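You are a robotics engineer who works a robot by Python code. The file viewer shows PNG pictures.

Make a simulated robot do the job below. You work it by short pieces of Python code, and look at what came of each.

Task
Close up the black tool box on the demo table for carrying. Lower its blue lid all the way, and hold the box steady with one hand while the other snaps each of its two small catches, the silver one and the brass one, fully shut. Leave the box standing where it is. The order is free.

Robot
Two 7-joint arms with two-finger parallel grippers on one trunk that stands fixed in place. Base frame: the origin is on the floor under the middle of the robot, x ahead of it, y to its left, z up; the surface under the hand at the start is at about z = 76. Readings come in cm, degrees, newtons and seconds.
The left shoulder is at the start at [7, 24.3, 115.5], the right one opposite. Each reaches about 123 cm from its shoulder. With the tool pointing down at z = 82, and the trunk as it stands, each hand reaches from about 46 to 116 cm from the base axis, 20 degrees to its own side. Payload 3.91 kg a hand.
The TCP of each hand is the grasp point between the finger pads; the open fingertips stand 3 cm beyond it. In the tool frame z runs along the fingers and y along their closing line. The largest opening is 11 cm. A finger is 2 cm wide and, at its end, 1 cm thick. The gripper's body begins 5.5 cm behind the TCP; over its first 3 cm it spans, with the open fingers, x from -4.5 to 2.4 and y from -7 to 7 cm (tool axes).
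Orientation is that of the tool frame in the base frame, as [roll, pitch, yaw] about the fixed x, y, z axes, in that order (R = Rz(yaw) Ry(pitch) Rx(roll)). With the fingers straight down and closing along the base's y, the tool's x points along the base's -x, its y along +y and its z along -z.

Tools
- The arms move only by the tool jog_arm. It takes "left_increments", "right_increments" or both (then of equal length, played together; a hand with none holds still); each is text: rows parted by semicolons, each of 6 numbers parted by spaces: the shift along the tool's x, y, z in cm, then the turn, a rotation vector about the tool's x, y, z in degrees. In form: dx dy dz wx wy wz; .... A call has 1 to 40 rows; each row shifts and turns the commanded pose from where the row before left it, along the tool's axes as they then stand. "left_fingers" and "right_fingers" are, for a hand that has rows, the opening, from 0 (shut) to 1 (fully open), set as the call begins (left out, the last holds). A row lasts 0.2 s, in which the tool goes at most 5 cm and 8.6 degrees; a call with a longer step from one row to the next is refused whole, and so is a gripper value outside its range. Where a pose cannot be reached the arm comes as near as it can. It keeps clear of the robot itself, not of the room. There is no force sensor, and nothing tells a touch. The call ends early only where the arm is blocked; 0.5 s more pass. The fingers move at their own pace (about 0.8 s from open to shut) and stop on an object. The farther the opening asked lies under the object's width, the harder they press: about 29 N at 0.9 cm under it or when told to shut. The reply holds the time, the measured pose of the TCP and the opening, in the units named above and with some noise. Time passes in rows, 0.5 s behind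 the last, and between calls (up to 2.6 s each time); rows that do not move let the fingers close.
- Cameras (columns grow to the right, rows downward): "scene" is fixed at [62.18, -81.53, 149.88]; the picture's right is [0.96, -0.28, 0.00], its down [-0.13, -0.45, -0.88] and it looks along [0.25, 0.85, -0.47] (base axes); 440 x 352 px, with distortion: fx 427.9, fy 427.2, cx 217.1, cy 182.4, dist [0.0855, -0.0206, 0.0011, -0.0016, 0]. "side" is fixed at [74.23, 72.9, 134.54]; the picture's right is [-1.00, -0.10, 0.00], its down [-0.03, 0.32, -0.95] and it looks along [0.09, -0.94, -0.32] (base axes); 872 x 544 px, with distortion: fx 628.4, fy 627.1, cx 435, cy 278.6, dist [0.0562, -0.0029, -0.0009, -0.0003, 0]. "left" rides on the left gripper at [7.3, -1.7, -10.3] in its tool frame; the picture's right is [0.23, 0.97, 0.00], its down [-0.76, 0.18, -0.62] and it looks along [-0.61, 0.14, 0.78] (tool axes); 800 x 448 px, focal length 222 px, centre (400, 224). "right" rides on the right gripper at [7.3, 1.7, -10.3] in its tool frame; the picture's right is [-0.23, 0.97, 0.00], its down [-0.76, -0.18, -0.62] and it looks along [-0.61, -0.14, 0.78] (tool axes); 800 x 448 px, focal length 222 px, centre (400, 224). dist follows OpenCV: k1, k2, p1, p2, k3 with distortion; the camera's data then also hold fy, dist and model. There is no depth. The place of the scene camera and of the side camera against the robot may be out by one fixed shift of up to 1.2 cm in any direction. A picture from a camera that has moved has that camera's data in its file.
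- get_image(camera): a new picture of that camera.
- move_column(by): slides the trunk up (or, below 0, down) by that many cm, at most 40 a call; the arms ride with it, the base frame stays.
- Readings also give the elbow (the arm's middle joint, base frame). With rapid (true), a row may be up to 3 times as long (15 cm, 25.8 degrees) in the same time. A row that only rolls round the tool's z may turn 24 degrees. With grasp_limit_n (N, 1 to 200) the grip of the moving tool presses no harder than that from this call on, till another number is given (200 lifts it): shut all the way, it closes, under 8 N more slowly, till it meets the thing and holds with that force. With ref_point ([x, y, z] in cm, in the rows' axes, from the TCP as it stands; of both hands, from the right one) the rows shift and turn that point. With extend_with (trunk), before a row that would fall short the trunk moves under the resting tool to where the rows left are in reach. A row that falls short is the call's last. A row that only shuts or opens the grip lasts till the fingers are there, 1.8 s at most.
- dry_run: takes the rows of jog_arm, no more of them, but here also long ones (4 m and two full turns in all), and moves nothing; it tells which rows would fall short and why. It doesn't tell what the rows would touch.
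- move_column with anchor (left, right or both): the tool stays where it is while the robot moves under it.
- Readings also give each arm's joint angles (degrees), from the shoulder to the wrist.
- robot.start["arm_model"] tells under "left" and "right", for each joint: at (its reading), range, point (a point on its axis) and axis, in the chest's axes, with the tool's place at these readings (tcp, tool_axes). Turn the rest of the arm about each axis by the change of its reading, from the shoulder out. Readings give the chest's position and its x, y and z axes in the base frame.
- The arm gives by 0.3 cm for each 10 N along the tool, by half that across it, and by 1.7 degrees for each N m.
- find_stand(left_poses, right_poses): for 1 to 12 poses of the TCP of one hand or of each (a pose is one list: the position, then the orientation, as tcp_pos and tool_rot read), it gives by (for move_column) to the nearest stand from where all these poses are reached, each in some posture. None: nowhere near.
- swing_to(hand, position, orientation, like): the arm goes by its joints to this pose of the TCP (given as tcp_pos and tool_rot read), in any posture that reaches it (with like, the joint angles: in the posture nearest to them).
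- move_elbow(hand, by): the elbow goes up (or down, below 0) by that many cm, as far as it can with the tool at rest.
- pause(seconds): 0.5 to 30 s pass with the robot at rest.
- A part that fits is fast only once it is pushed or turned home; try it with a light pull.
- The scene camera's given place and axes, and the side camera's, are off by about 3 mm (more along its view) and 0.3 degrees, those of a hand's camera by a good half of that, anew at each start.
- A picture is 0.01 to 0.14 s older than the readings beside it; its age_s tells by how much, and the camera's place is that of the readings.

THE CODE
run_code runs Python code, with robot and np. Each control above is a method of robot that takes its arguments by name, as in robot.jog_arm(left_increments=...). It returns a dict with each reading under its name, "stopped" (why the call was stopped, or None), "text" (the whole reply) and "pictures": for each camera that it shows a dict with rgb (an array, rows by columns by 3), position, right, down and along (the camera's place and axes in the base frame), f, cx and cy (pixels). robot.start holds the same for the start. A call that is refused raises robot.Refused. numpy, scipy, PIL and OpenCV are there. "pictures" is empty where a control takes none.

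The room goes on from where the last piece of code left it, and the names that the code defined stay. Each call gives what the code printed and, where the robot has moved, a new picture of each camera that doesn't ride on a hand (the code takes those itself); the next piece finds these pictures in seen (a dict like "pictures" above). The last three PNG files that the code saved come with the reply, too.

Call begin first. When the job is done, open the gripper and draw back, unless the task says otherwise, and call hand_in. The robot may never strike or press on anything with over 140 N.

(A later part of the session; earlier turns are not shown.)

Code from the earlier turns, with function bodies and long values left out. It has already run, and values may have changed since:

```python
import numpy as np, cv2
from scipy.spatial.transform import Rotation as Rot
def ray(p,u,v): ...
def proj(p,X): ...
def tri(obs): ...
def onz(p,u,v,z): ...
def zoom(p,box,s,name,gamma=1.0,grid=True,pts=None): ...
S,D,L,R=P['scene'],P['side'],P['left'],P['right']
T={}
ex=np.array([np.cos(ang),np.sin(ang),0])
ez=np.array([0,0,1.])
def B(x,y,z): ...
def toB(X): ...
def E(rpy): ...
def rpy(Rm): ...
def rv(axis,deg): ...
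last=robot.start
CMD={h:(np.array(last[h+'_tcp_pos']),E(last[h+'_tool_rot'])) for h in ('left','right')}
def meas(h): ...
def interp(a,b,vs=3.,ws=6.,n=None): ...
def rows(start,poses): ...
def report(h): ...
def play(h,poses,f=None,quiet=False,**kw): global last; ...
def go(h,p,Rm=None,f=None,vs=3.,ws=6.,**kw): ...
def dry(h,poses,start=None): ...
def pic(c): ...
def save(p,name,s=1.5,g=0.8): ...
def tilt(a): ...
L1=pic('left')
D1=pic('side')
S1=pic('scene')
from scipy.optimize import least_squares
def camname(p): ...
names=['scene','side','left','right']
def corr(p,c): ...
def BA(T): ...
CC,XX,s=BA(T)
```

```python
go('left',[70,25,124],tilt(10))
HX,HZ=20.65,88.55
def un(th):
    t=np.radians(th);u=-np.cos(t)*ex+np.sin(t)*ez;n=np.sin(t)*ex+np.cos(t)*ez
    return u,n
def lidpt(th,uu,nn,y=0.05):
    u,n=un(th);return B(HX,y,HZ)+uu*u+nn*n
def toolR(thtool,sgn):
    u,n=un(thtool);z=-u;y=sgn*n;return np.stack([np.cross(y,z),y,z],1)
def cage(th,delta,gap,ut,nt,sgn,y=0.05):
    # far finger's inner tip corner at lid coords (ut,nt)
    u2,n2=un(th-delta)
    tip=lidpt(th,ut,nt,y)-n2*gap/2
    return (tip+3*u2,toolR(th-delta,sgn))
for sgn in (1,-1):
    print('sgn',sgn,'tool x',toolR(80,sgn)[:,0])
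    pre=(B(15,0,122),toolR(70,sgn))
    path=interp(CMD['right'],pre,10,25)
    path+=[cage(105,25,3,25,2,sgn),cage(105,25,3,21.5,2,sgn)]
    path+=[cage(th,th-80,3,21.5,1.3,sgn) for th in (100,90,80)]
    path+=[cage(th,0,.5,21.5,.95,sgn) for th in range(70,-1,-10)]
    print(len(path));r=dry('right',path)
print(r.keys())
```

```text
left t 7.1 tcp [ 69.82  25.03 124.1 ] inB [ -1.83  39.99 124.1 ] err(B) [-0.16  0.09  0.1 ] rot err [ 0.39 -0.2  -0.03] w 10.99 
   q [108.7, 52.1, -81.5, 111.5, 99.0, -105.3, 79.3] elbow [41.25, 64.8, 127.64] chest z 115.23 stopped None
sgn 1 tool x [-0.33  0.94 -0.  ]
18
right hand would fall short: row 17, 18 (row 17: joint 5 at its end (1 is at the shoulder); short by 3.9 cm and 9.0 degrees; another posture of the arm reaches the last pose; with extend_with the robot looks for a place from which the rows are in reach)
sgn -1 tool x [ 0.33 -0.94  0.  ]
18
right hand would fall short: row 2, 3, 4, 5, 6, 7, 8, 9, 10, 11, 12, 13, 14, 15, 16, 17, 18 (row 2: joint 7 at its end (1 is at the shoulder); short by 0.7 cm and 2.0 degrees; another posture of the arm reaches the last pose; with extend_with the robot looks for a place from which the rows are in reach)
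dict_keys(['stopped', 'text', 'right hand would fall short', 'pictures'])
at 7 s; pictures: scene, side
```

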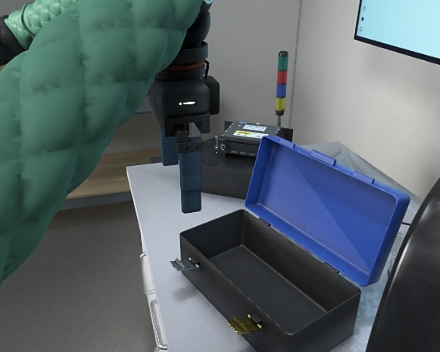

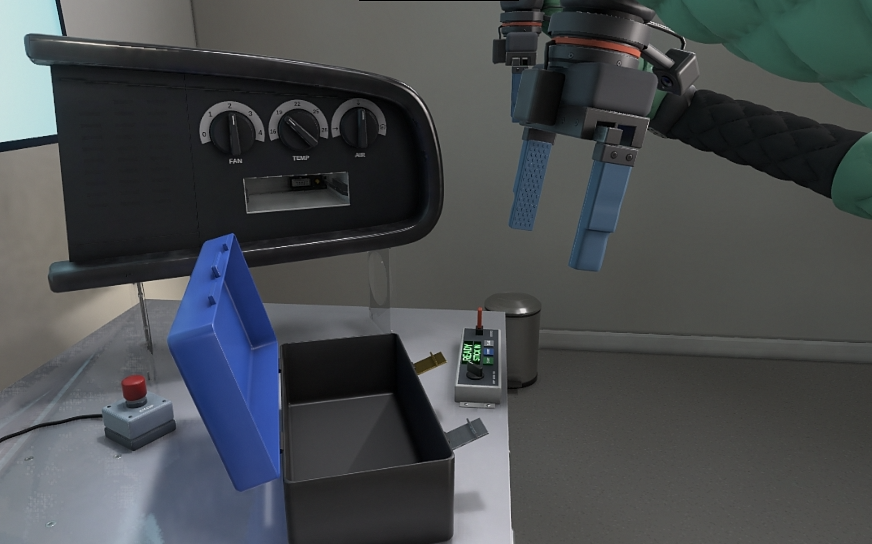

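```python
AM=robot.start['arm_model']
def fk(h,q,chest=None):
    m=AM[h];Rm=np.eye(3);t=np.zeros(3);pts=[]
    for i in range(7):
        a=np.array(m['axis'][i]);p=np.array(m['point'][i]);pts.append(Rm@p+t)
        Ri=rv(a,q[i]-m['at'][i]);t=Rm@(p-Ri@p)+t;Rm=Rm@Ri
    C=np.array(last['chest axes']).T;c=np.array(last['chest position'],float)
    if chest is not None: c[2]=chest
    return C@(Rm@np.array(m['tcp'])+t)+c, C@Rm@np.array(m['tool_axes']).T, np.array(pts)@C.T+c
for h in ('left','right'):
    p,Rm,pts=fk(h,last[h+'_joint angles']);print(p,rpy(Rm),pts[3],last[h+'_tcp_pos'],last[h+'_tool_rot'],last[h+'_elbow'])
def ik(h,pose,q0,chest=None,elz=None,lim=True):
    rg=np.array(AM[h]['range'])
    def res(q):
        p,Rm,pts=fk(h,q,chest)
        r=[*(p-pose[0]),*(30*Rot.from_matrix(Rm.T@pose[1]).as_rotvec()),*(0.002*(q-q0))]
        if elz is not None: r.append(0.05*(pts[3][2]-elz))
        return r
    q0=np.clip(np.array(q0,float),rg[:,0]+.01,rg[:,1]-.01)
    s=least_squares(res,q0,bounds=(rg[:,0],rg[:,1])) if lim else least_squares(res,q0)
    return s.x,np.linalg.norm(s.fun[:6]),fk(h,s.x,chest)[2][3]
sgn=1
path=[(B(15,0,122),toolR(70,sgn)),cage(105,25,3,25,2,sgn),cage(105,25,3,21.5,2,sgn)]+[cage(th,0,.5,21.5,.95,sgn) for th in range(80,-1,-20)]
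for chest,elz in [(115,125),(115,105),(115,95),(105,105),(125,115)]:
    q=np.array(last['right_joint angles']);print(chest,elz)
    for ps in path:
        q,e,el=ik('right',ps,q,chest,elz);print('  ',q.round(0),round(e,2),el.round(0))
```

```text
[ 68.55  25.19 124.5 ] [ 179.96   10.66 -160.91] [ 40.79  64.76 127.4 ] [69.82, 25.03, 124.1] [179.6, 10.2, -160.9] [41.25, 64.8, 127.64]
[ 69.83 -36.76 129.35] [-179.94    0.4   179.95] [ 37.39 -67.66 125.85] [71.23, -36.82, 128.88] [179.8, -0.1, 179.9] [37.46, -67.88, 125.84]
115 125
   [100.  22. -79.  67. -96.  89. -64.] 0.0 [ 57. -41. 125.]
   [100.  -3. -88.  17. -89.  90. -89.] 0.0 [ 60. -18. 125.]
   [101.   3. -99.  29. -78.  85. -83.] 0.0 [ 60. -23. 125.]
   [101.  18. -92.  60. -86.  88. -68.] 0.0 [ 58. -38. 125.]
   [103.  34. -96.  89. -98.  67. -50.] 0.0 [ 53. -51. 125.]
   [ 105.   43. -107.  109. -126.   49.  -26.] 0.0 [ 48. -58. 125.]
   [  75.   50.  -84.  118. -164.   51.  -18.] 0.56 [ 43. -63. 106.]
   [  13.   10.  -13.  115. -164.   35.  -91.] 0.18 [ 22. -33.  64.]
115 105
   [  78.    6.  -29.   67. -142.  115.  -78.] 0.01 [ 60. -28. 107.]
   [  91.   -9.  -14.   20. -164.  100.  -95.] 0.2 [ 60. -15. 120.]
   [  85.   -8.  -15.   30. -164.  103.  -94.] 0.07 [ 60. -16. 114.]
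   [  76.    6.  -33.   60. -140.  115.  -79.] 0.0 [ 60. -27. 105.]
   [  75.   28.  -55.   89. -121.   92.  -59.] 0.0 [ 55. -47. 105.]
   [  74.   42.  -68.  109. -133.   68.  -44.] 0.0 [ 48. -58. 105.]
   [  66.   49.  -74.  118. -164.   52.  -24.] 0.14 [ 42. -63. 101.]
   [  13.   10.  -12.  115. -164.   35.  -91.] 0.12 [ 22. -33.  64.]
115 95
   [  78.    6.  -28.   68. -142.  115.  -78.] 0.05 [ 60. -28. 107.]
   [  90.   -9.  -14.   21. -164.  101.  -95.] 0.3 [ 60. -15. 119.]
   [  84.   -8.  -15.   30. -164.  104.  -94.] 0.14 [ 60. -16. 113.]
   [  76.    6.  -33.   60. -140.  115.  -79.] 0.04 [ 60. -27. 105.]
   [  64.   17.  -34.   89. -138.  104.  -70.] 0.0 [ 55. -38.  95.]
   [  61.   35.  -49.  109. -138.   78.  -53.] 0.0 [ 48. -53.  95.]
   [  57.   46.  -62.  118. -163.   54.  -32.] 0.0 [ 41. -61.  95.]
   [  13.   10.  -12.  115. -164.   35.  -91.] 0.09 [ 22. -32.  64.]
105 105
   [  88.    7.  -34.   60. -134.  115.  -77.] 0.01 [ 61. -29. 107.]
   [ 102.   -9.  -25.    9. -151.   98.  -95.] 1.62 [ 58. -14. 119.]
   [  97.   -9.  -13.   14. -164.  101.  -96.] 0.28 [ 59. -15. 115.]
   [  87.    7.  -41.   54. -129.  115.  -77.] 0.0 [ 61. -28. 105.]
   [  88.   29.  -62.   86. -112.   91.  -58.] 0.0 [ 56. -47. 105.]
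   [  88.   43.  -75.  107. -123.   68.  -42.] 0.0 [ 49. -58. 105.]
   [  90.   51.  -91.  119. -156.   52.  -16.] 0.0 [ 44. -64. 105.]
   [  19.    9.  -11.  120. -164.   46.  -89.] 0.21 [ 28. -32.  56.]
125 115
   [  76.   16.  -47.   72. -126.  103.  -69.] 0.0 [ 59. -37. 115.]
   [  81.   -8.  -16.   29. -164.   99.  -94.] 0.05 [ 60. -16. 120.]
   [  77.   -7.  -16.   35. -164.  100.  -93.] 0.01 [ 60. -17. 116.]
   [  76.   14.  -53.   63. -122.  102.  -72.] 0.0 [ 59. -34. 115.]
   [  76.   32.  -68.   91. -119.   80.  -55.] 0.0 [ 53. -50. 115.]
   [  75.   44.  -79.  108. -139.   59.  -36.] 0.0 [ 47. -59. 115.]
   [  28.   31.  -33.  114. -164.   53.  -62.] 0.9 [ 32. -50.  85.]
   [   8.   11.  -14.  108. -164.   23.  -92.] 0.09 [ 18. -34.  73.]
at 7 s; pictures: none, as the robot has not moved
```

```python
sgn=-1
path=[(B(10,0,122),toolR(60,sgn)),cage(105,25,3,25,2,sgn),cage(105,25,3,21.5,2,sgn)]+[cage(th,0,.5,21.5,.95,sgn) for th in range(80,-1,-20)]
def camtop(a): return tilt(a)@rv([0,0,1],180)
path+=[(B(-9,-11.3,88),toolR(40,sgn)),(B(-9,-11.3,88),tilt(50)),(B(-9,11.2,88),tilt(50))]
for chest,elz in [(115,125),(115,110),(125,120)]:
    q=np.array([100,22,-79,67,84,-89,-64.]);print(chest,elz)
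    for ps in path:
        q,e,el=ik('right',ps,q,chest,elz);print('  ',q.round(0),round(e,2),el.round(0))
q=np.array(last['right_joint angles']);
for a in np.linspace(0,1,7):
    qq=q*(1-a)+a*np.array([100,30,-80,80,84,-75,-60.]);p,Rm,pts=fk('right',qq);print(qq.round(0),p,Rm[:,2],pts[5])
```

```text
115 125
   [101.  31. -82.  83.  81. -80. -56.] 0.0 [ 54. -49. 125.]
   [100.  -3. -88.  17.  91. -90. -89.] 0.01 [ 60. -18. 125.]
   [101.   3. -99.  29. 102. -85. -83.] 0.0 [ 60. -23. 125.]
   [101.  18. -92.  60.  94. -88. -68.] 0.0 [ 58. -38. 125.]
   [103.  34. -96.  89.  82. -67. -50.] 0.0 [ 53. -51. 125.]
   [ 105.   43. -107.  109.   54.  -49.  -26.] 0.0 [ 48. -58. 125.]
   [ 107.   45. -123.  118.    6.  -46.   15.] 0.0 [ 46. -60. 125.]
   [ 106.   34. -143.  115.  -31.  -68.   50.] 0.0 [ 52. -53. 125.]
   [ 111.   52. -135.  116.   28.  -33.   -5.] 0.0 [ 40. -65. 125.]
   [ 110.   53. -133.  116.   29.  -34.   84.] 0.0 [ 40. -66. 125.]
   [ 105.   34. -126.  123.   26.  -55.  101.] 0.0 [ 52. -52. 125.]
115 110
   [ 82.  23. -50.  83.  59. -99. -63.] 0.0 [ 58. -43. 110.]
   [  91.  -10.  -10.   19.   12. -100.  -96.] 0.15 [ 60. -15. 120.]
   [  84.  -10.   -3.   30.    4. -104.  -97.] 0.03 [ 60. -14. 113.]
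   [  81.   11.  -48.   60.   56. -109.  -73.] 0.0 [ 60. -32. 109.]
   [ 82.  31. -65.  89.  65. -85. -56.] 0.0 [ 55. -49. 110.]
   [ 82.  44. -77. 109.  49. -64. -39.] 0.0 [ 48. -59. 110.]
   [ 82.  50. -93. 118.  13. -49. -10.] 0.0 [ 44. -63. 110.]
   [  84.   47. -114.  115.  -33.  -56.   28.] 0.0 [ 46. -62. 110.]
   [ 81.  60. -97. 116.  38. -44. -31.] 0.0 [ 36. -69. 110.]
   [ 80.  61. -95. 116.  38. -44.  59.] 0.0 [ 36. -69. 110.]
   [  84.   42. -101.  123.   27.  -63.   81.] 0.0 [ 49. -57. 110.]
125 120
   [ 82.  29. -63.  87.  65. -87. -57.] 0.0 [ 55. -48. 120.]
   [ 83.  -4. -31.  29.  32. -98. -90.] 0.01 [ 61. -18. 122.]
   [ 82.   1. -47.  35.  48. -95. -85.] 0.0 [ 61. -22. 120.]
   [ 83.  18. -67.  63.  70. -95. -68.] 0.0 [ 59. -37. 120.]
   [ 83.  34. -78.  91.  66. -74. -52.] 0.0 [ 53. -51. 120.]
   [ 83.  44. -90. 108.  42. -55. -31.] 0.0 [ 48. -59. 120.]
   [  84.   48. -107.  114.   -2.  -47.    6.] 0.0 [ 46. -62. 120.]
   [  86.   40. -127.  108.  -40.  -63.   42.] 0.0 [ 50. -57. 120.]
   [  84.   57. -111.  112.   23.  -37.  -16.] 0.0 [ 39. -67. 120.]
   [  83.   57. -109.  112.   24.  -37.   73.] 0.0 [ 39. -68. 120.]
   [  85.   38. -115.  119.   17.  -58.   93.] 0.0 [ 51. -55. 120.]
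[ 107.   57.  -76.  101.  -74.  115. -132.] [ 69.83 -36.76 129.35] [ 0.01 -0.   -1.  ] [ 69.7  -36.74 148.36]
[ 106.   53.  -77.   97.  -48.   84. -120.] [ 72.44 -20.95 132.93] [-0.05  0.65 -0.76] [ 73.32 -33.33 147.32]
[ 105.   48.  -77.   94.  -22.   52. -108.] [ 76.45 -10.94 142.8 ] [-0.01  0.99 -0.17] [ 76.7  -29.66 146.04]
[104.  44. -78.  90.   5.  20. -96.] [ 85.71  -8.63 150.28] [0.31 0.9  0.3 ] [ 79.8  -25.75 144.52]
[102.  39. -79.  87.  31. -12. -84.] [ 96.8   -9.97 147.65] [0.75 0.61 0.26] [ 82.59 -21.62 142.79]
[101.  35. -79.  83.  58. -43. -72.] [101.78  -9.96 135.62] [ 0.88  0.39 -0.28] [ 85.06 -17.29 140.87]
[100.  30. -80.  80.  84. -75. -60.] [ 96.25  -7.58 122.93] [ 0.48  0.27 -0.83] [ 87.16 -12.79 138.78]
at 7 s; pictures: none, as the robot has not moved
```

```python
tg=(B(8,-3,128),toolR(40,-1))
q,e,el=ik('right',tg,[100,30,-80,80,84,-75,-60.],115,125);print(q,e,el)
q0=np.array(last['right_joint angles'])
for a in np.linspace(0,1,7):
    qq=q0*(1-a)+a*q;p,Rm,pts=fk('right',qq);print(qq.round(0),p,Rm[:,2],pts[5])
try:
    last=robot.swing_to(hand='right',position=list(map(float,tg[0])),orientation=list(map(float,rpy(tg[1]))),like=list(map(float,q)))
    CMD['right']=tg;report('right');print(last['text'])
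except robot.Refused as e: print('refused',e)
```

```text
[101.87  38.39 -79.76  92.67  70.1  -66.83 -50.66] 0.0003178339293359751 [ 50.35 -54.87 124.99]
[ 107.   57.  -76.  101.  -74.  115. -132.] [ 69.83 -36.76 129.35] [ 0.01 -0.   -1.  ] [ 69.7  -36.74 148.36]
[ 106.   54.  -77.   99.  -50.   85. -118.] [ 71.28 -22.09 132.25] [-0.03  0.61 -0.79] [ 71.76 -33.7  147.28]
[ 105.   51.  -77.   98.  -26.   55. -105.] [ 73.29 -12.23 141.06] [-0.02  0.96 -0.27] [ 73.67 -30.55 146.1 ]
[105.  48. -78.  97.  -2.  24. -91.] [ 79.72  -9.32 149.14] [0.23 0.95 0.23] [ 75.4  -27.31 144.82]
[104.  45. -79.  95.  22.  -6. -78.] [ 89.11 -10.71 149.52] [0.64 0.7  0.32] [ 76.95 -23.99 143.44]
[103.  42. -79.  94.  46. -36. -64.] [ 95.38 -12.31 140.73] [ 0.9   0.44 -0.07] [ 78.32 -20.59 141.98]
[102.  38. -80.  93.  70. -67. -51.] [ 93.24 -12.33 128.23] [ 0.72  0.25 -0.64] [ 79.49 -17.12 140.45]
right t 12.9 tcp [ 93.26 -12.34 128.  ] inB [  8.01  -3.01 128.  ] err(B) [ 0.01 -0.01  0.  ] rot err [-0.2 -0.1  0.2] w 11.0 
   q [113.4, 39.6, -95.1, 94.8, 75.9, -58.5, -46.4] elbow [47.41, -56.03, 132.58] chest z 115.48 stopped None
clock: 12.9
left_tcp_pos: [69.94, 25.19, 124.01]
left_tool_rot: [179.7, 10.2, -160.9]
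left_gripper_width: 10.99
left_joint angles: [108.8, 52.2, -81.4, 111.6, 99.0, -105.4, 79.4]
left_elbow: [41.25, 64.8, 127.64]
right_tcp_pos: [93.26, -12.34, 128.0]
right_tool_rot: [-129.9, -0.2, -70.6]
right_gripper_width: 11.0
right_joint angles: [113.4, 39.6, -95.1, 94.8, 75.9, -58.5, -46.4]
right_elbow: [47.41, -56.03, 132.58]
trunk travel left (down, up): [-60.0, 34.0]
chest position: [1.08, 0.1, 115.48]
chest axes: [[1.0, 0.0, -0.0098], [0.0, 1.0, -0.0007], [0.0098, 0.0007, 1.0]]
at 13 s; pictures: scene, side
```

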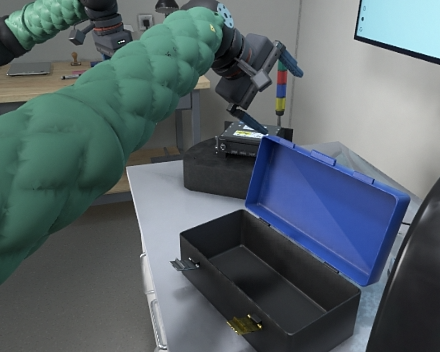

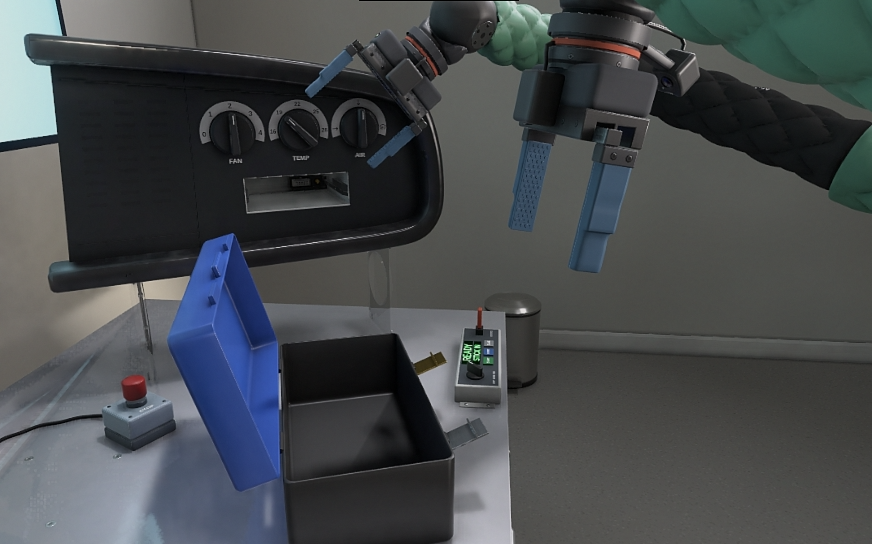

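```python
sgn=-1
pre=cage(105,27,3,24.2,1.9,sgn)
path=interp(CMD['right'],(pre[0]+[0,0,2],pre[1]))+[pre]
rest=[cage(105,27,3,21.5,1.9,sgn)]+[cage(th,th-78,3,21.5,1.3,sgn) for th in (100,90,78)]+[cage(th,0,.5,21.5,.95,sgn) for th in range(70,-1,-10)]
r=dry('right',path+rest)
if 'every row' in r['text']:
    play('right',path,f=3/11)
    R2=pic('right');D2=pic('side');S2=pic('scene')
    def fingerpts(h):
        p,Rm=meas(h);w=last[h+'_gripper_width']
        return np.array([p+Rm@np.array([a,b*w/2,3]) for a in (-1,1) for b in (-1,1)])
    tabpts=np.array([lidpt(105,u,0.42,y) for u in (21.15,22.6) for y in (-3.3,3.45)])
    def cc(p,n): return corr(p,CC[names.index(n)])
    zoom(cc(R2,'right'),(280,60,520,260),5,'a.png',0.7,pts=np.r_[fingerpts('right'),tabpts])
    zoom(cc(D2,'side'),(160,200,280,320),8,'b.png',0.7,pts=np.r_[fingerpts('right'),tabpts])
```

```text
every row is in reach
right t 15.3 tcp [109.75  -3.51 114.09] inB [ 26.49  -0.1  114.09] err(B) [-0.17 -0.15  0.03] rot err [ 0.   0.1 -0.1] w 2.97 
   q [102.6, 6.3, -96.0, 36.1, 98.7, -85.1, -79.3] elbow [59.9, -26.43, 126.49] chest z 115.19 stopped None
at 15 s; pictures: scene, side, a.png, b.png
```

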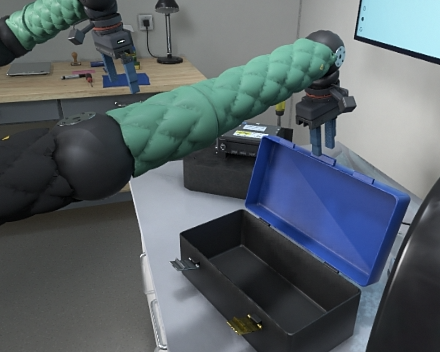

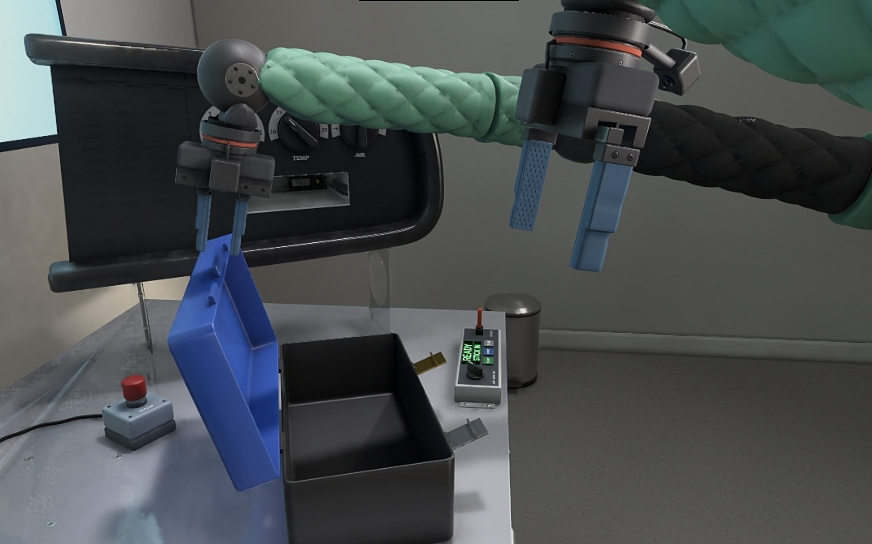

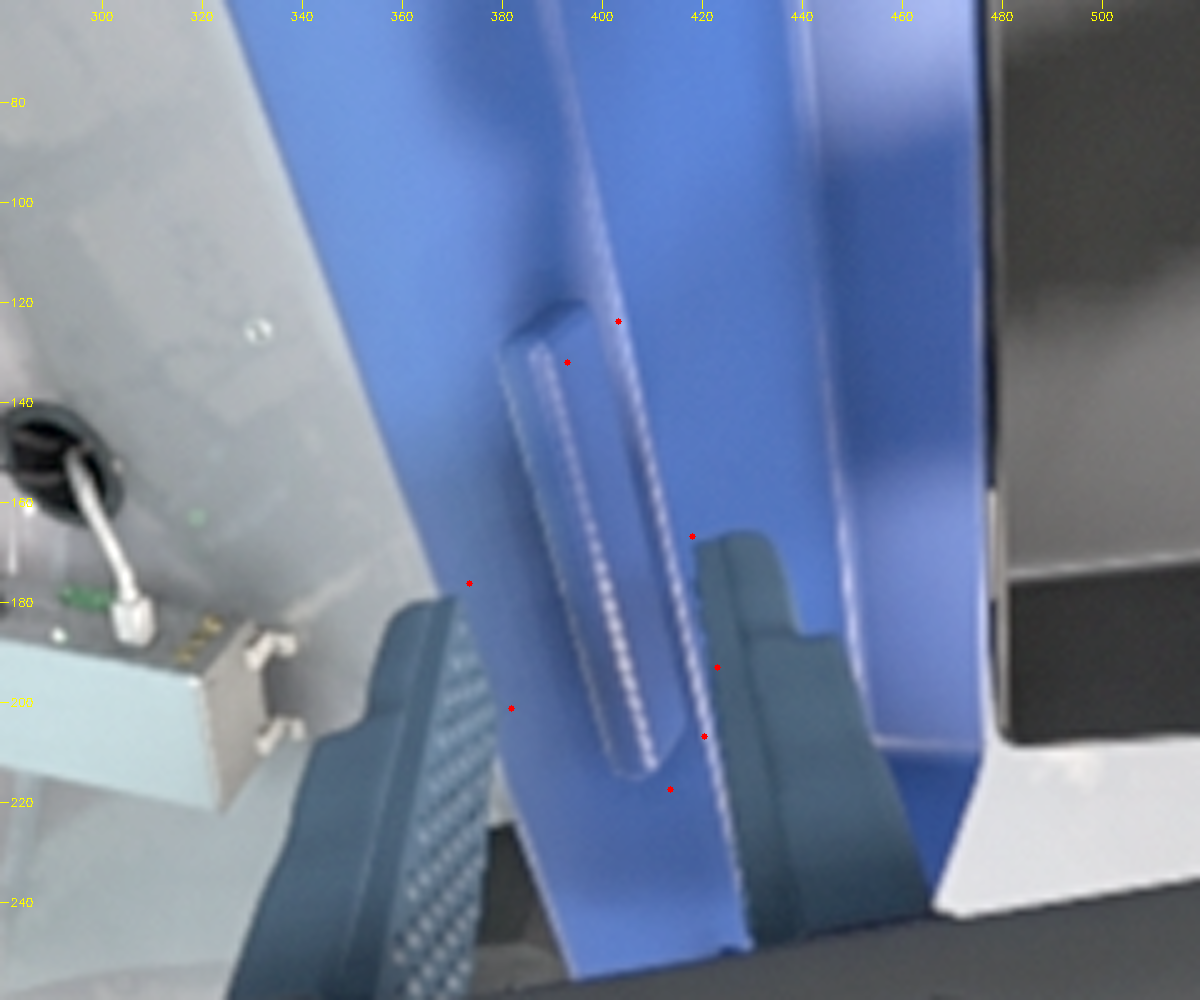

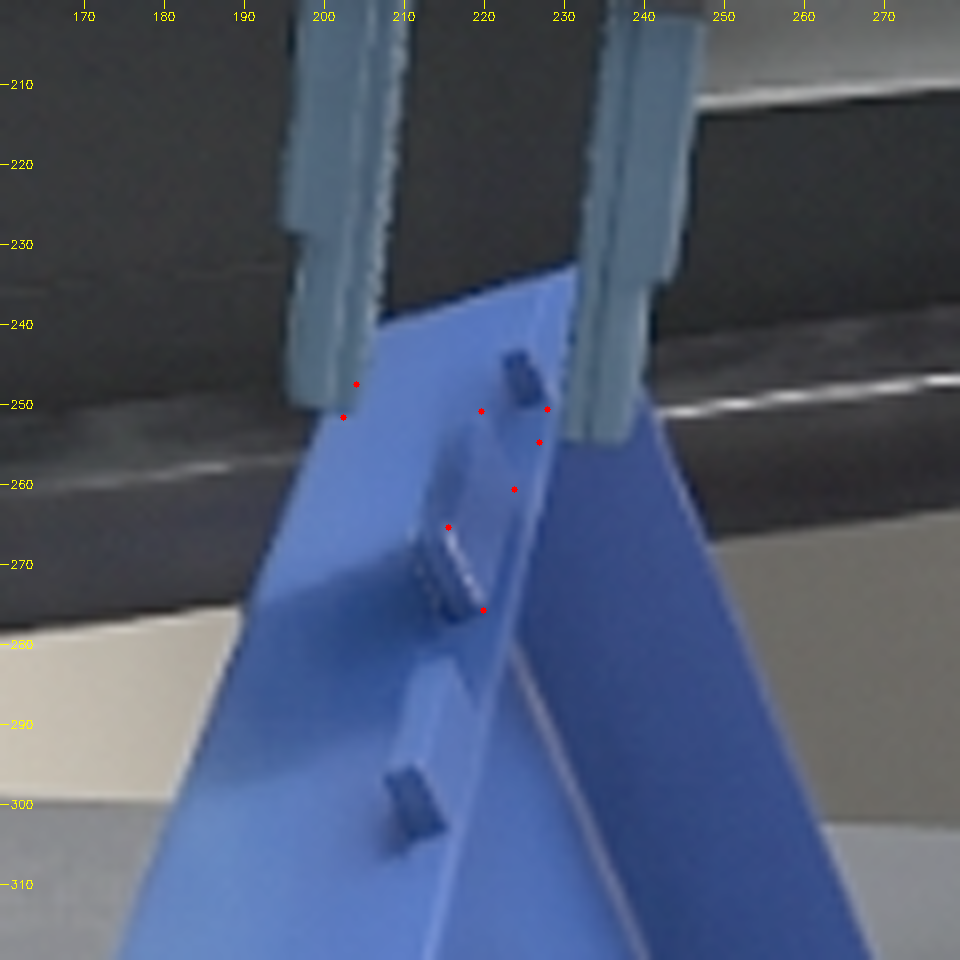

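```python
R2['name']='right'
T['tab tipL']=[(L1,376.3,184.5),(D,215.3,265),(S,312.2,150),(R2,410.5,213.5)]
T['tab baseL']=[(L1,377,173),(D,219.7,275.8),(S,310,155.5),(R2,416.5,203.5)]
T['tab tipR']=[(L1,319,174),(S,334,159.7),(D,220,251.5),(R2,388,127.5)]
T['tab baseR']=[(L1,320,162),(S,332.5,165),(R2,398,119.5)]
CC,XX,s=BA(T)
print(CC,np.sqrt(np.mean(s.fun**2)))
for k in XX: print(k,XX[k],toB(XX[k]))
```

```text
[[ 0.91  0.02 -0.05 -0.01 -0.11 -0.07]
 [-0.15  0.34  0.13  0.01 -0.06 -0.09]
 [-0.11  0.02 -0.1  -0.04  0.08 -0.04]
 [ 0.14  0.17 -0.02 -0.11  0.16 -0.11]] 0.6739895712190401
FL [78.54  6.37 88.61] [ 0.27 19.49 88.61]
FR [ 91.51 -30.67  88.38] [  0.33 -19.74  88.38]
BL [97.6  13.07 88.54] [20.47 19.56 88.54]
BR [110.56 -23.88  88.49] [ 20.56 -19.6   88.49]
lidFL [103.09  14.91 108.45] [ 26.26  19.49 108.45]
lidFR [116.07 -21.88 108.69] [ 26.42 -19.52 108.69]
lidFRtop [120.47 -20.52 107.33] [ 31.02 -19.69 107.33]
lidBL [98.2  13.1  89.28] [21.05 19.39 89.28]
silver tipL [74.38 -2.   86.94] [-6.41 12.96 86.94]
silver tipR [75.67 -5.67 86.95] [-6.4   9.07 86.95]
brass tipL [ 81.86 -23.2   86.82] [-6.32 -9.52 86.82]
brass tipR [ 83.1  -26.89  86.8 ] [ -6.36 -13.42  86.8 ]
silver pivL [79.59 -0.59 85.55] [-1.03 12.58 85.55]
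silver pivR [80.67 -3.6  85.53] [-1.    9.38 85.53]
brass pivL [ 87.07 -21.8   85.47] [-0.94 -9.91 85.47]
FLbottom [78.62  5.95 75.74] [ 0.2  19.07 75.74]
table corner R [ 71.11 -74.98  75.95] [-33.51 -54.88  75.95]
table corner L [70.76 73.85 76.97] [15.11 85.78 76.97]
tab tipL [109.23  -0.07 110.26] [ 27.13   3.33 110.26]
tab baseL [108.93  -0.19 108.87] [ 26.81   3.31 108.87]
tab tipR [111.47  -6.42 110.26] [ 27.16  -3.41 110.26]
tab baseR [111.12  -6.61 109.05] [ 26.76  -3.48 109.05]
keepL tipL [105.59   9.36 109.86] [ 26.79  13.43 109.86]
keepL baseL [105.3    9.29 108.91] [ 26.5   13.45 108.91]
keepR tipR [114.52 -16.19 109.84] [ 26.82 -13.64 109.84]
keepR baseR [114.2  -16.29 108.93] [ 26.49 -13.63 108.93]
hingeL L [100.27   7.17  88.53] [21.05 13.1  88.53]
at 15 s; pictures: none, as the robot has not moved
```

```python
HX,HZ=20.93,88.52
def cg(th,delta,gap,ut=21.45,extra=0):
    return cage(th,delta,gap,ut,0.93+(22.58-ut)*np.tan(np.radians(delta))+extra,sgn,y=-0.05)
a=cg(105,27,3,extra=0.5)
play('right',interp(CMD['right'],a,0.6))
D3=pic('side');zoom(cc(D3,'side'),(160,200,280,320),6,'a.png',0.7)
path=interp(CMD['right'],cg(105,27,3),0.25)+[cg(th,th-78,3) for th in np.arange(104,91.9,-1.5)]
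play('right',path)
R3=pic('right');D3=pic('side')
def tabp(th): return np.array([lidpt(th,u,0.38,y) for u in (21.15,22.58) for y in (-3.45,3.32)])
zoom(cc(R3,'right'),(280,60,520,260),4,'b.png',0.7,pts=tabp(92))
zoom(cc(D3,'side'),(190,200,310,320),6,'c.png',0.7,pts=tabp(92))
```

```text
right t 16.7 tcp [109.58  -3.49 111.32] inB [ 26.34  -0.02 111.32] err(B) [ 0.01  0.03 -0.02] rot err [ 0.   0.1 -0.1] w 2.97 
   q [101.4, 7.7, -97.1, 39.3, 98.7, -83.0, -77.7] elbow [59.67, -27.95, 126.0] chest z 115.5 stopped None
right t 19.2 tcp [104.47  -5.25 112.6 ] inB [ 20.93  -0.   112.6 ] err(B) [0.13 0.05 0.06] rot err [ 0.   0.  -0.1] w 3.0 
   q [103.6, 16.1, -97.3, 56.0, 98.2, -82.6, -69.4] elbow [58.37, -35.7, 127.74] chest z 115.5 stopped None
at 19 s; pictures: scene, side, a.png, b.png, c.png
```

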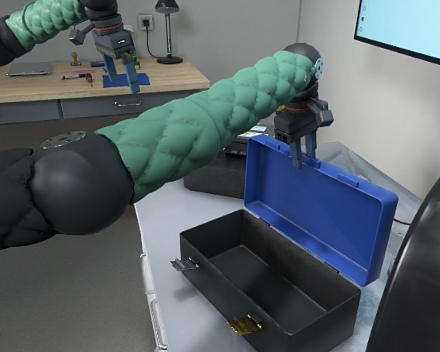

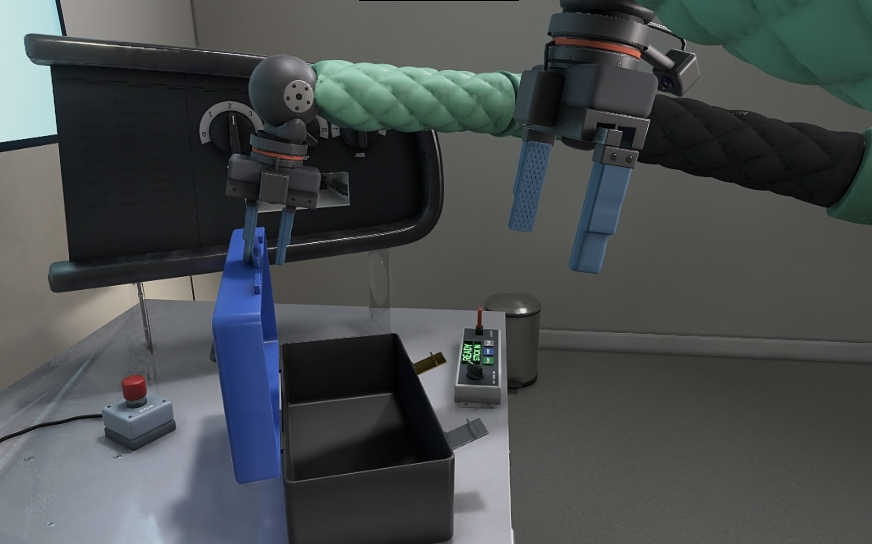

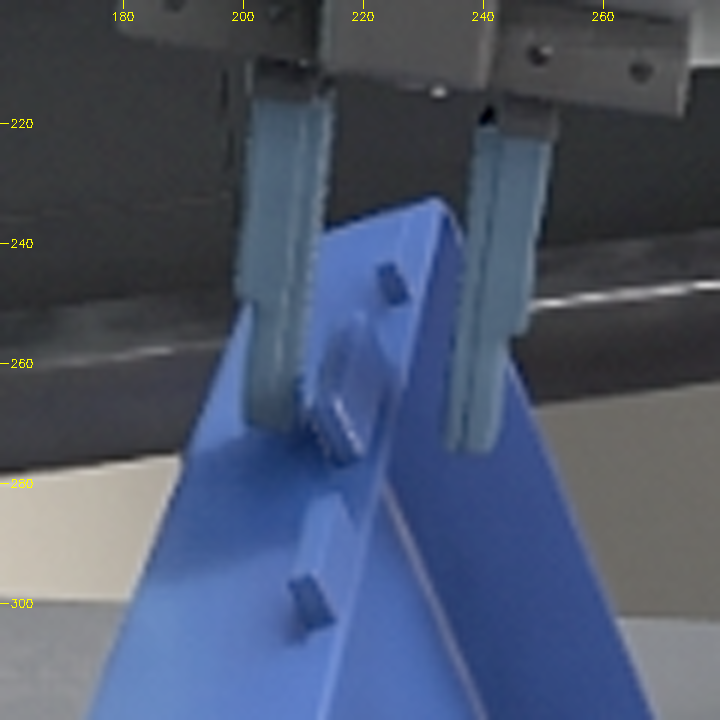

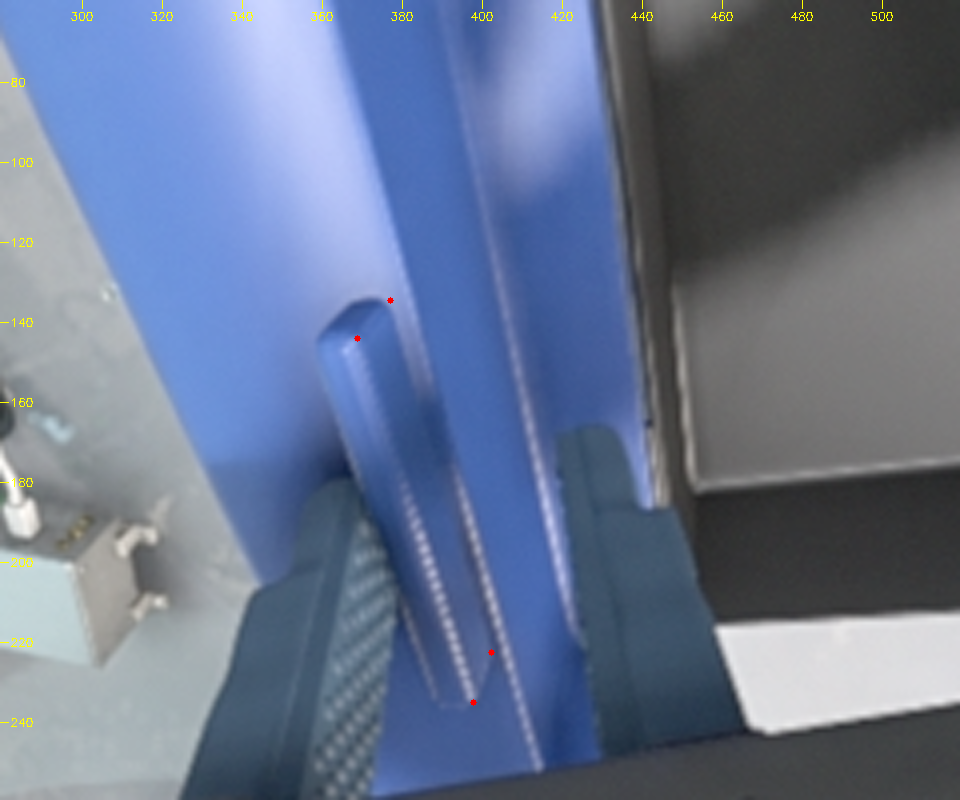

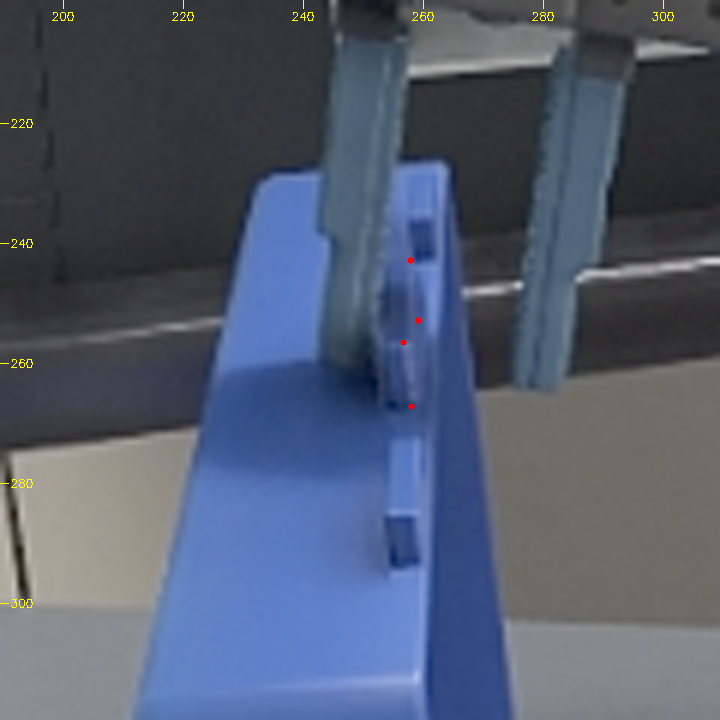

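```python
def hold(th,ut=21.42):
    return (lidpt(th,ut+3,0.66,-0.05),toolR(th,sgn))
path=[cg(th,dl,3) for th,dl in zip(np.linspace(92,84,7)[1:],np.linspace(14,3,7)[1:])]+[hold(81)]
play('right',path)
play('right',[hold(81)]*3,f=0.8/11,grasp_limit_n=8)
R3=pic('right');D3=pic('side')
zoom(cc(R3,'right'),(280,60,520,260),4,'b.png',0.7,pts=tabp(81))
zoom(cc(D3,'side'),(230,200,350,320),6,'c.png',0.7,pts=tabp(81))
dry('right',[hold(th) for th in np.arange(78,-1,-3)])
```

```text
right t 20.7 tcp [101.53  -6.31 112.69] inB [ 17.81  -0.04 112.69] err(B) [ 0.05  0.01 -0.05] rot err [-0.1  0.1 -0. ] w 2.97 
   q [104.7, 18.7, -98.0, 61.2, 99.8, -85.1, -67.1] elbow [57.67, -38.28, 128.18] chest z 115.58 stopped None
right t 22.9 tcp [101.56  -6.35 112.71] inB [ 17.82  -0.09 112.71] err(B) [ 0.06 -0.04 -0.03] rot err [0.2 0.3 0. ] w 0.86 
   q [104.6, 18.7, -97.8, 61.0, 99.9, -85.3, -67.3] elbow [57.81, -38.05, 128.36] chest z 115.58 stopped None
every row is in reach
at 23 s; pictures: scene, side, b.png, c.png
```

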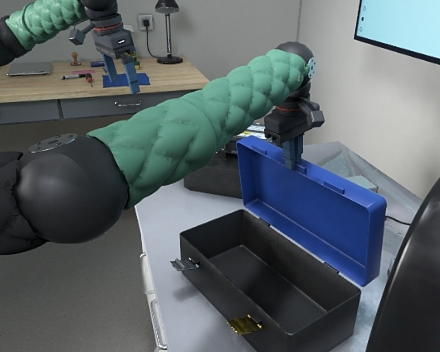

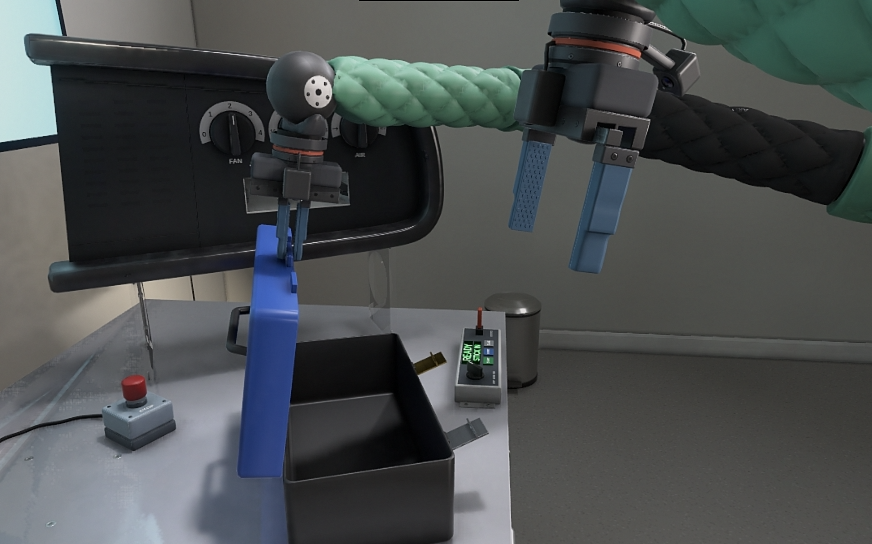

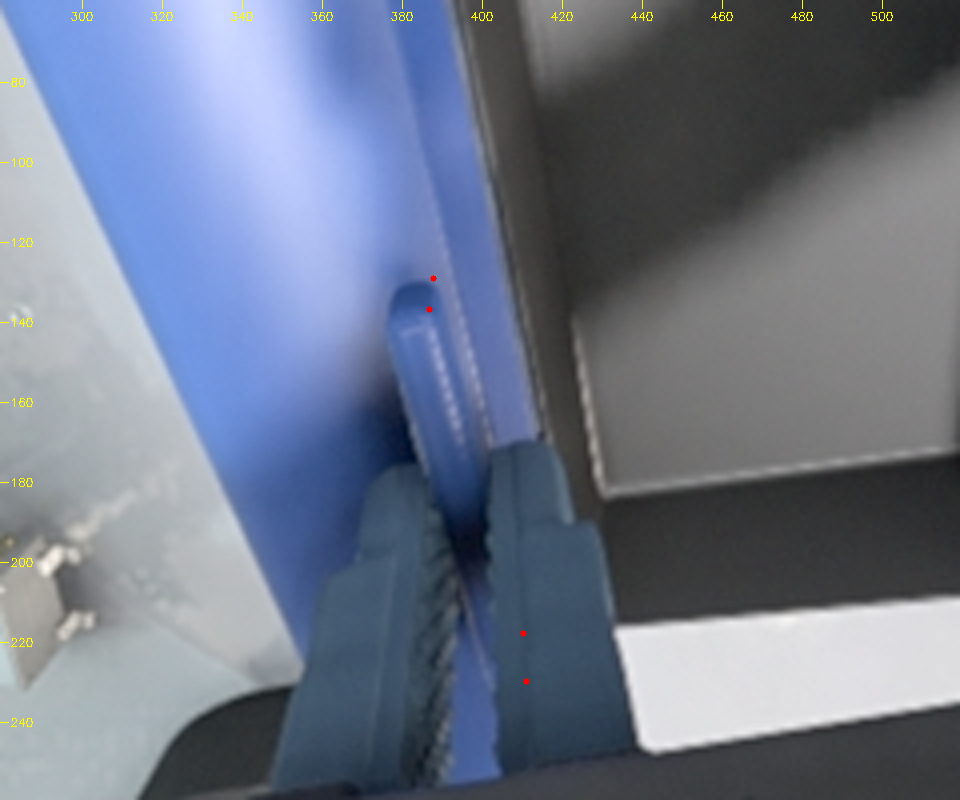

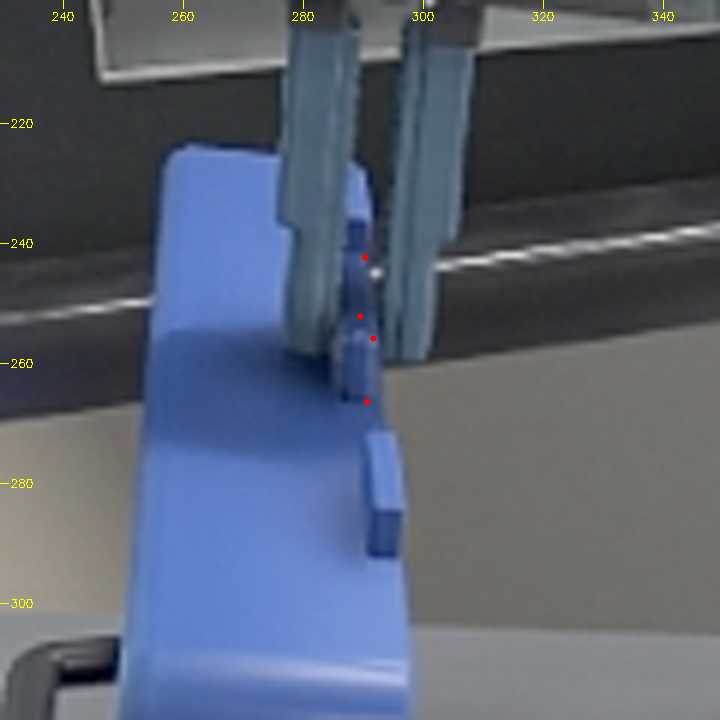

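```python
play('right',[hold(th) for th in np.arange(80,39,-2)])
R3=pic('right');D3=pic('side')
zoom(cc(R3,'right'),(280,60,520,260),4,'b.png',0.7,pts=tabp(40))
zoom(cc(D3,'side'),(330,230,450,350),6,'c.png',0.7,pts=tabp(40))
```

```text
right t 27.5 tcp [ 87.12 -11.32 104.65] inB [  2.55  -0.03 104.65] err(B) [-0.1   0.02 -0.07] rot err [ 0.1 -0.  -0.2] w 0.91 
   q [100.7, 44.3, -101.0, 110.0, 52.3, -53.0, -27.1] elbow [47.48, -59.35, 122.73] chest z 115.56 stopped None
at 28 s; pictures: scene, side, b.png, c.png
```

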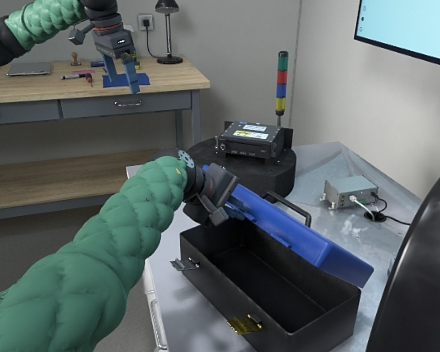

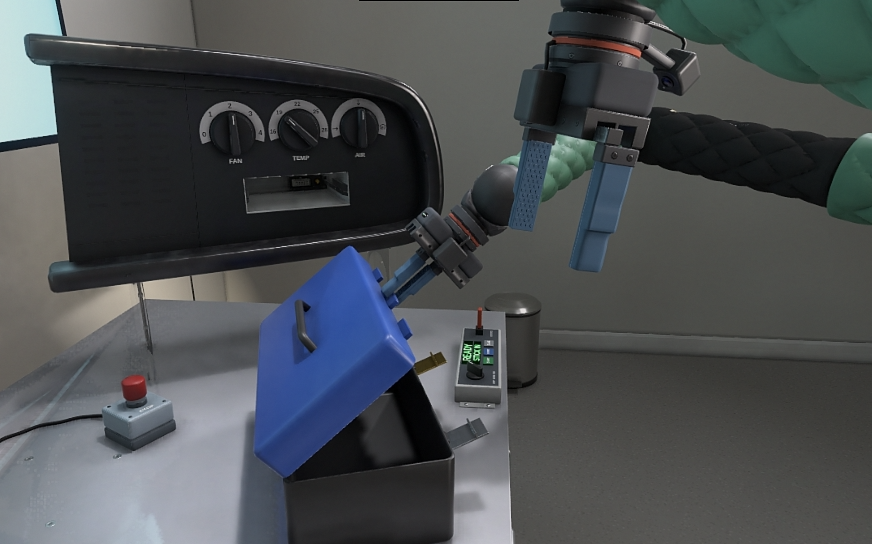

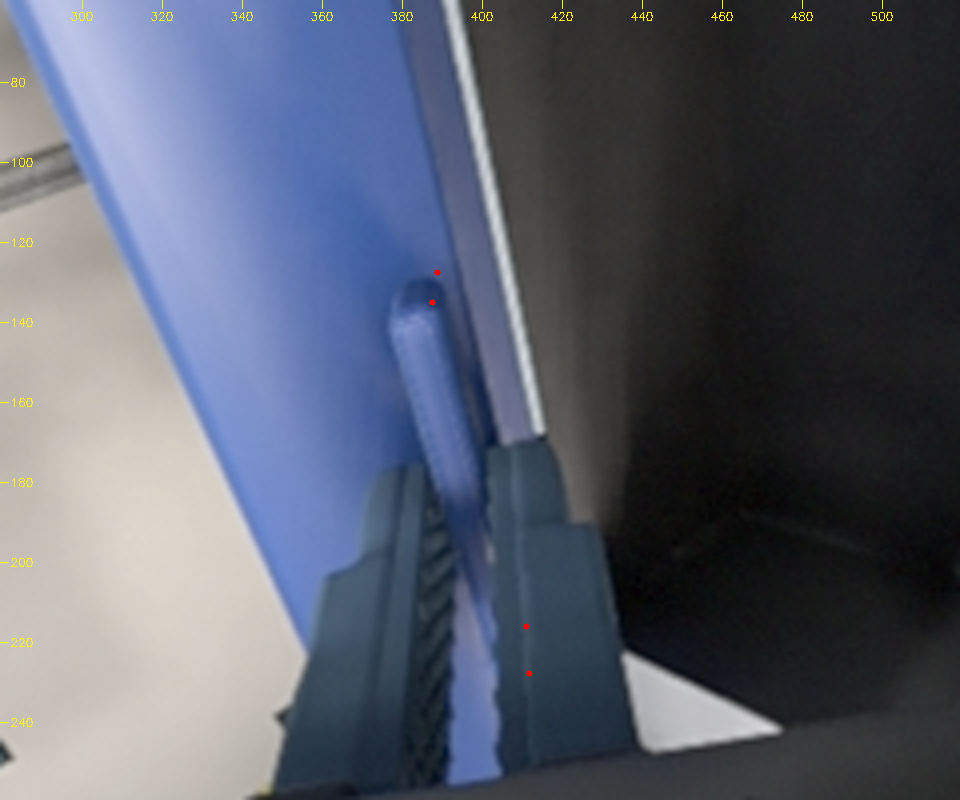

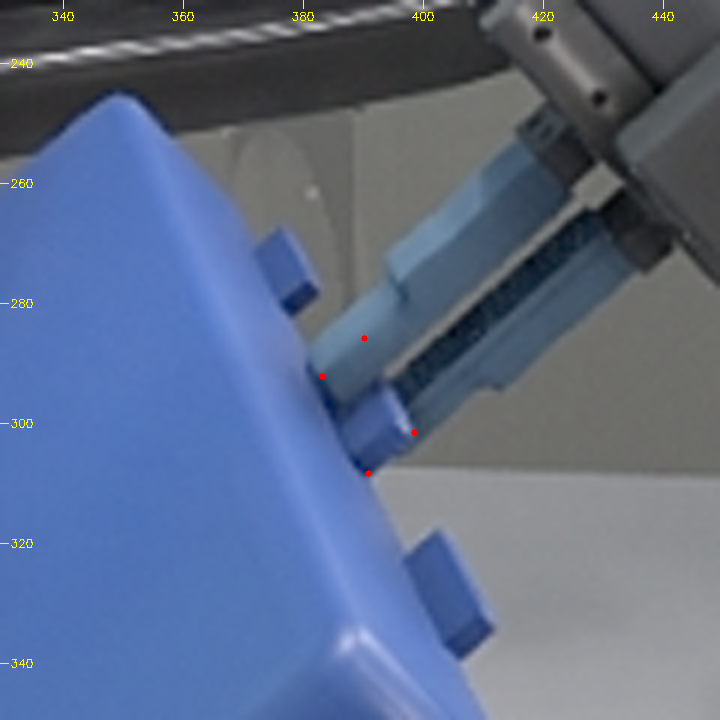

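```python
play('right',[hold(th) for th in np.arange(38,7,-2)])
R3=pic('right');D3=pic('side')
save(R3,'b.png',1.4,0.7)
zoom(cc(D3,'side'),(380,280,640,500),4,'c.png',0.7,pts=tabp(8))
```

```text
right t 31.2 tcp [ 81.74 -13.32  92.68] inB [-3.19 -0.15 92.68] err(B) [-0.03 -0.1   0.11] rot err [-0.2  0.2 -0. ] w 0.92 
   q [73.8, 51.2, -93.3, 118.8, -14.2, -49.4, 4.7] elbow [42.24, -64.1, 104.95] chest z 115.25 stopped None
at 31 s; pictures: scene, side, b.png, c.png
```

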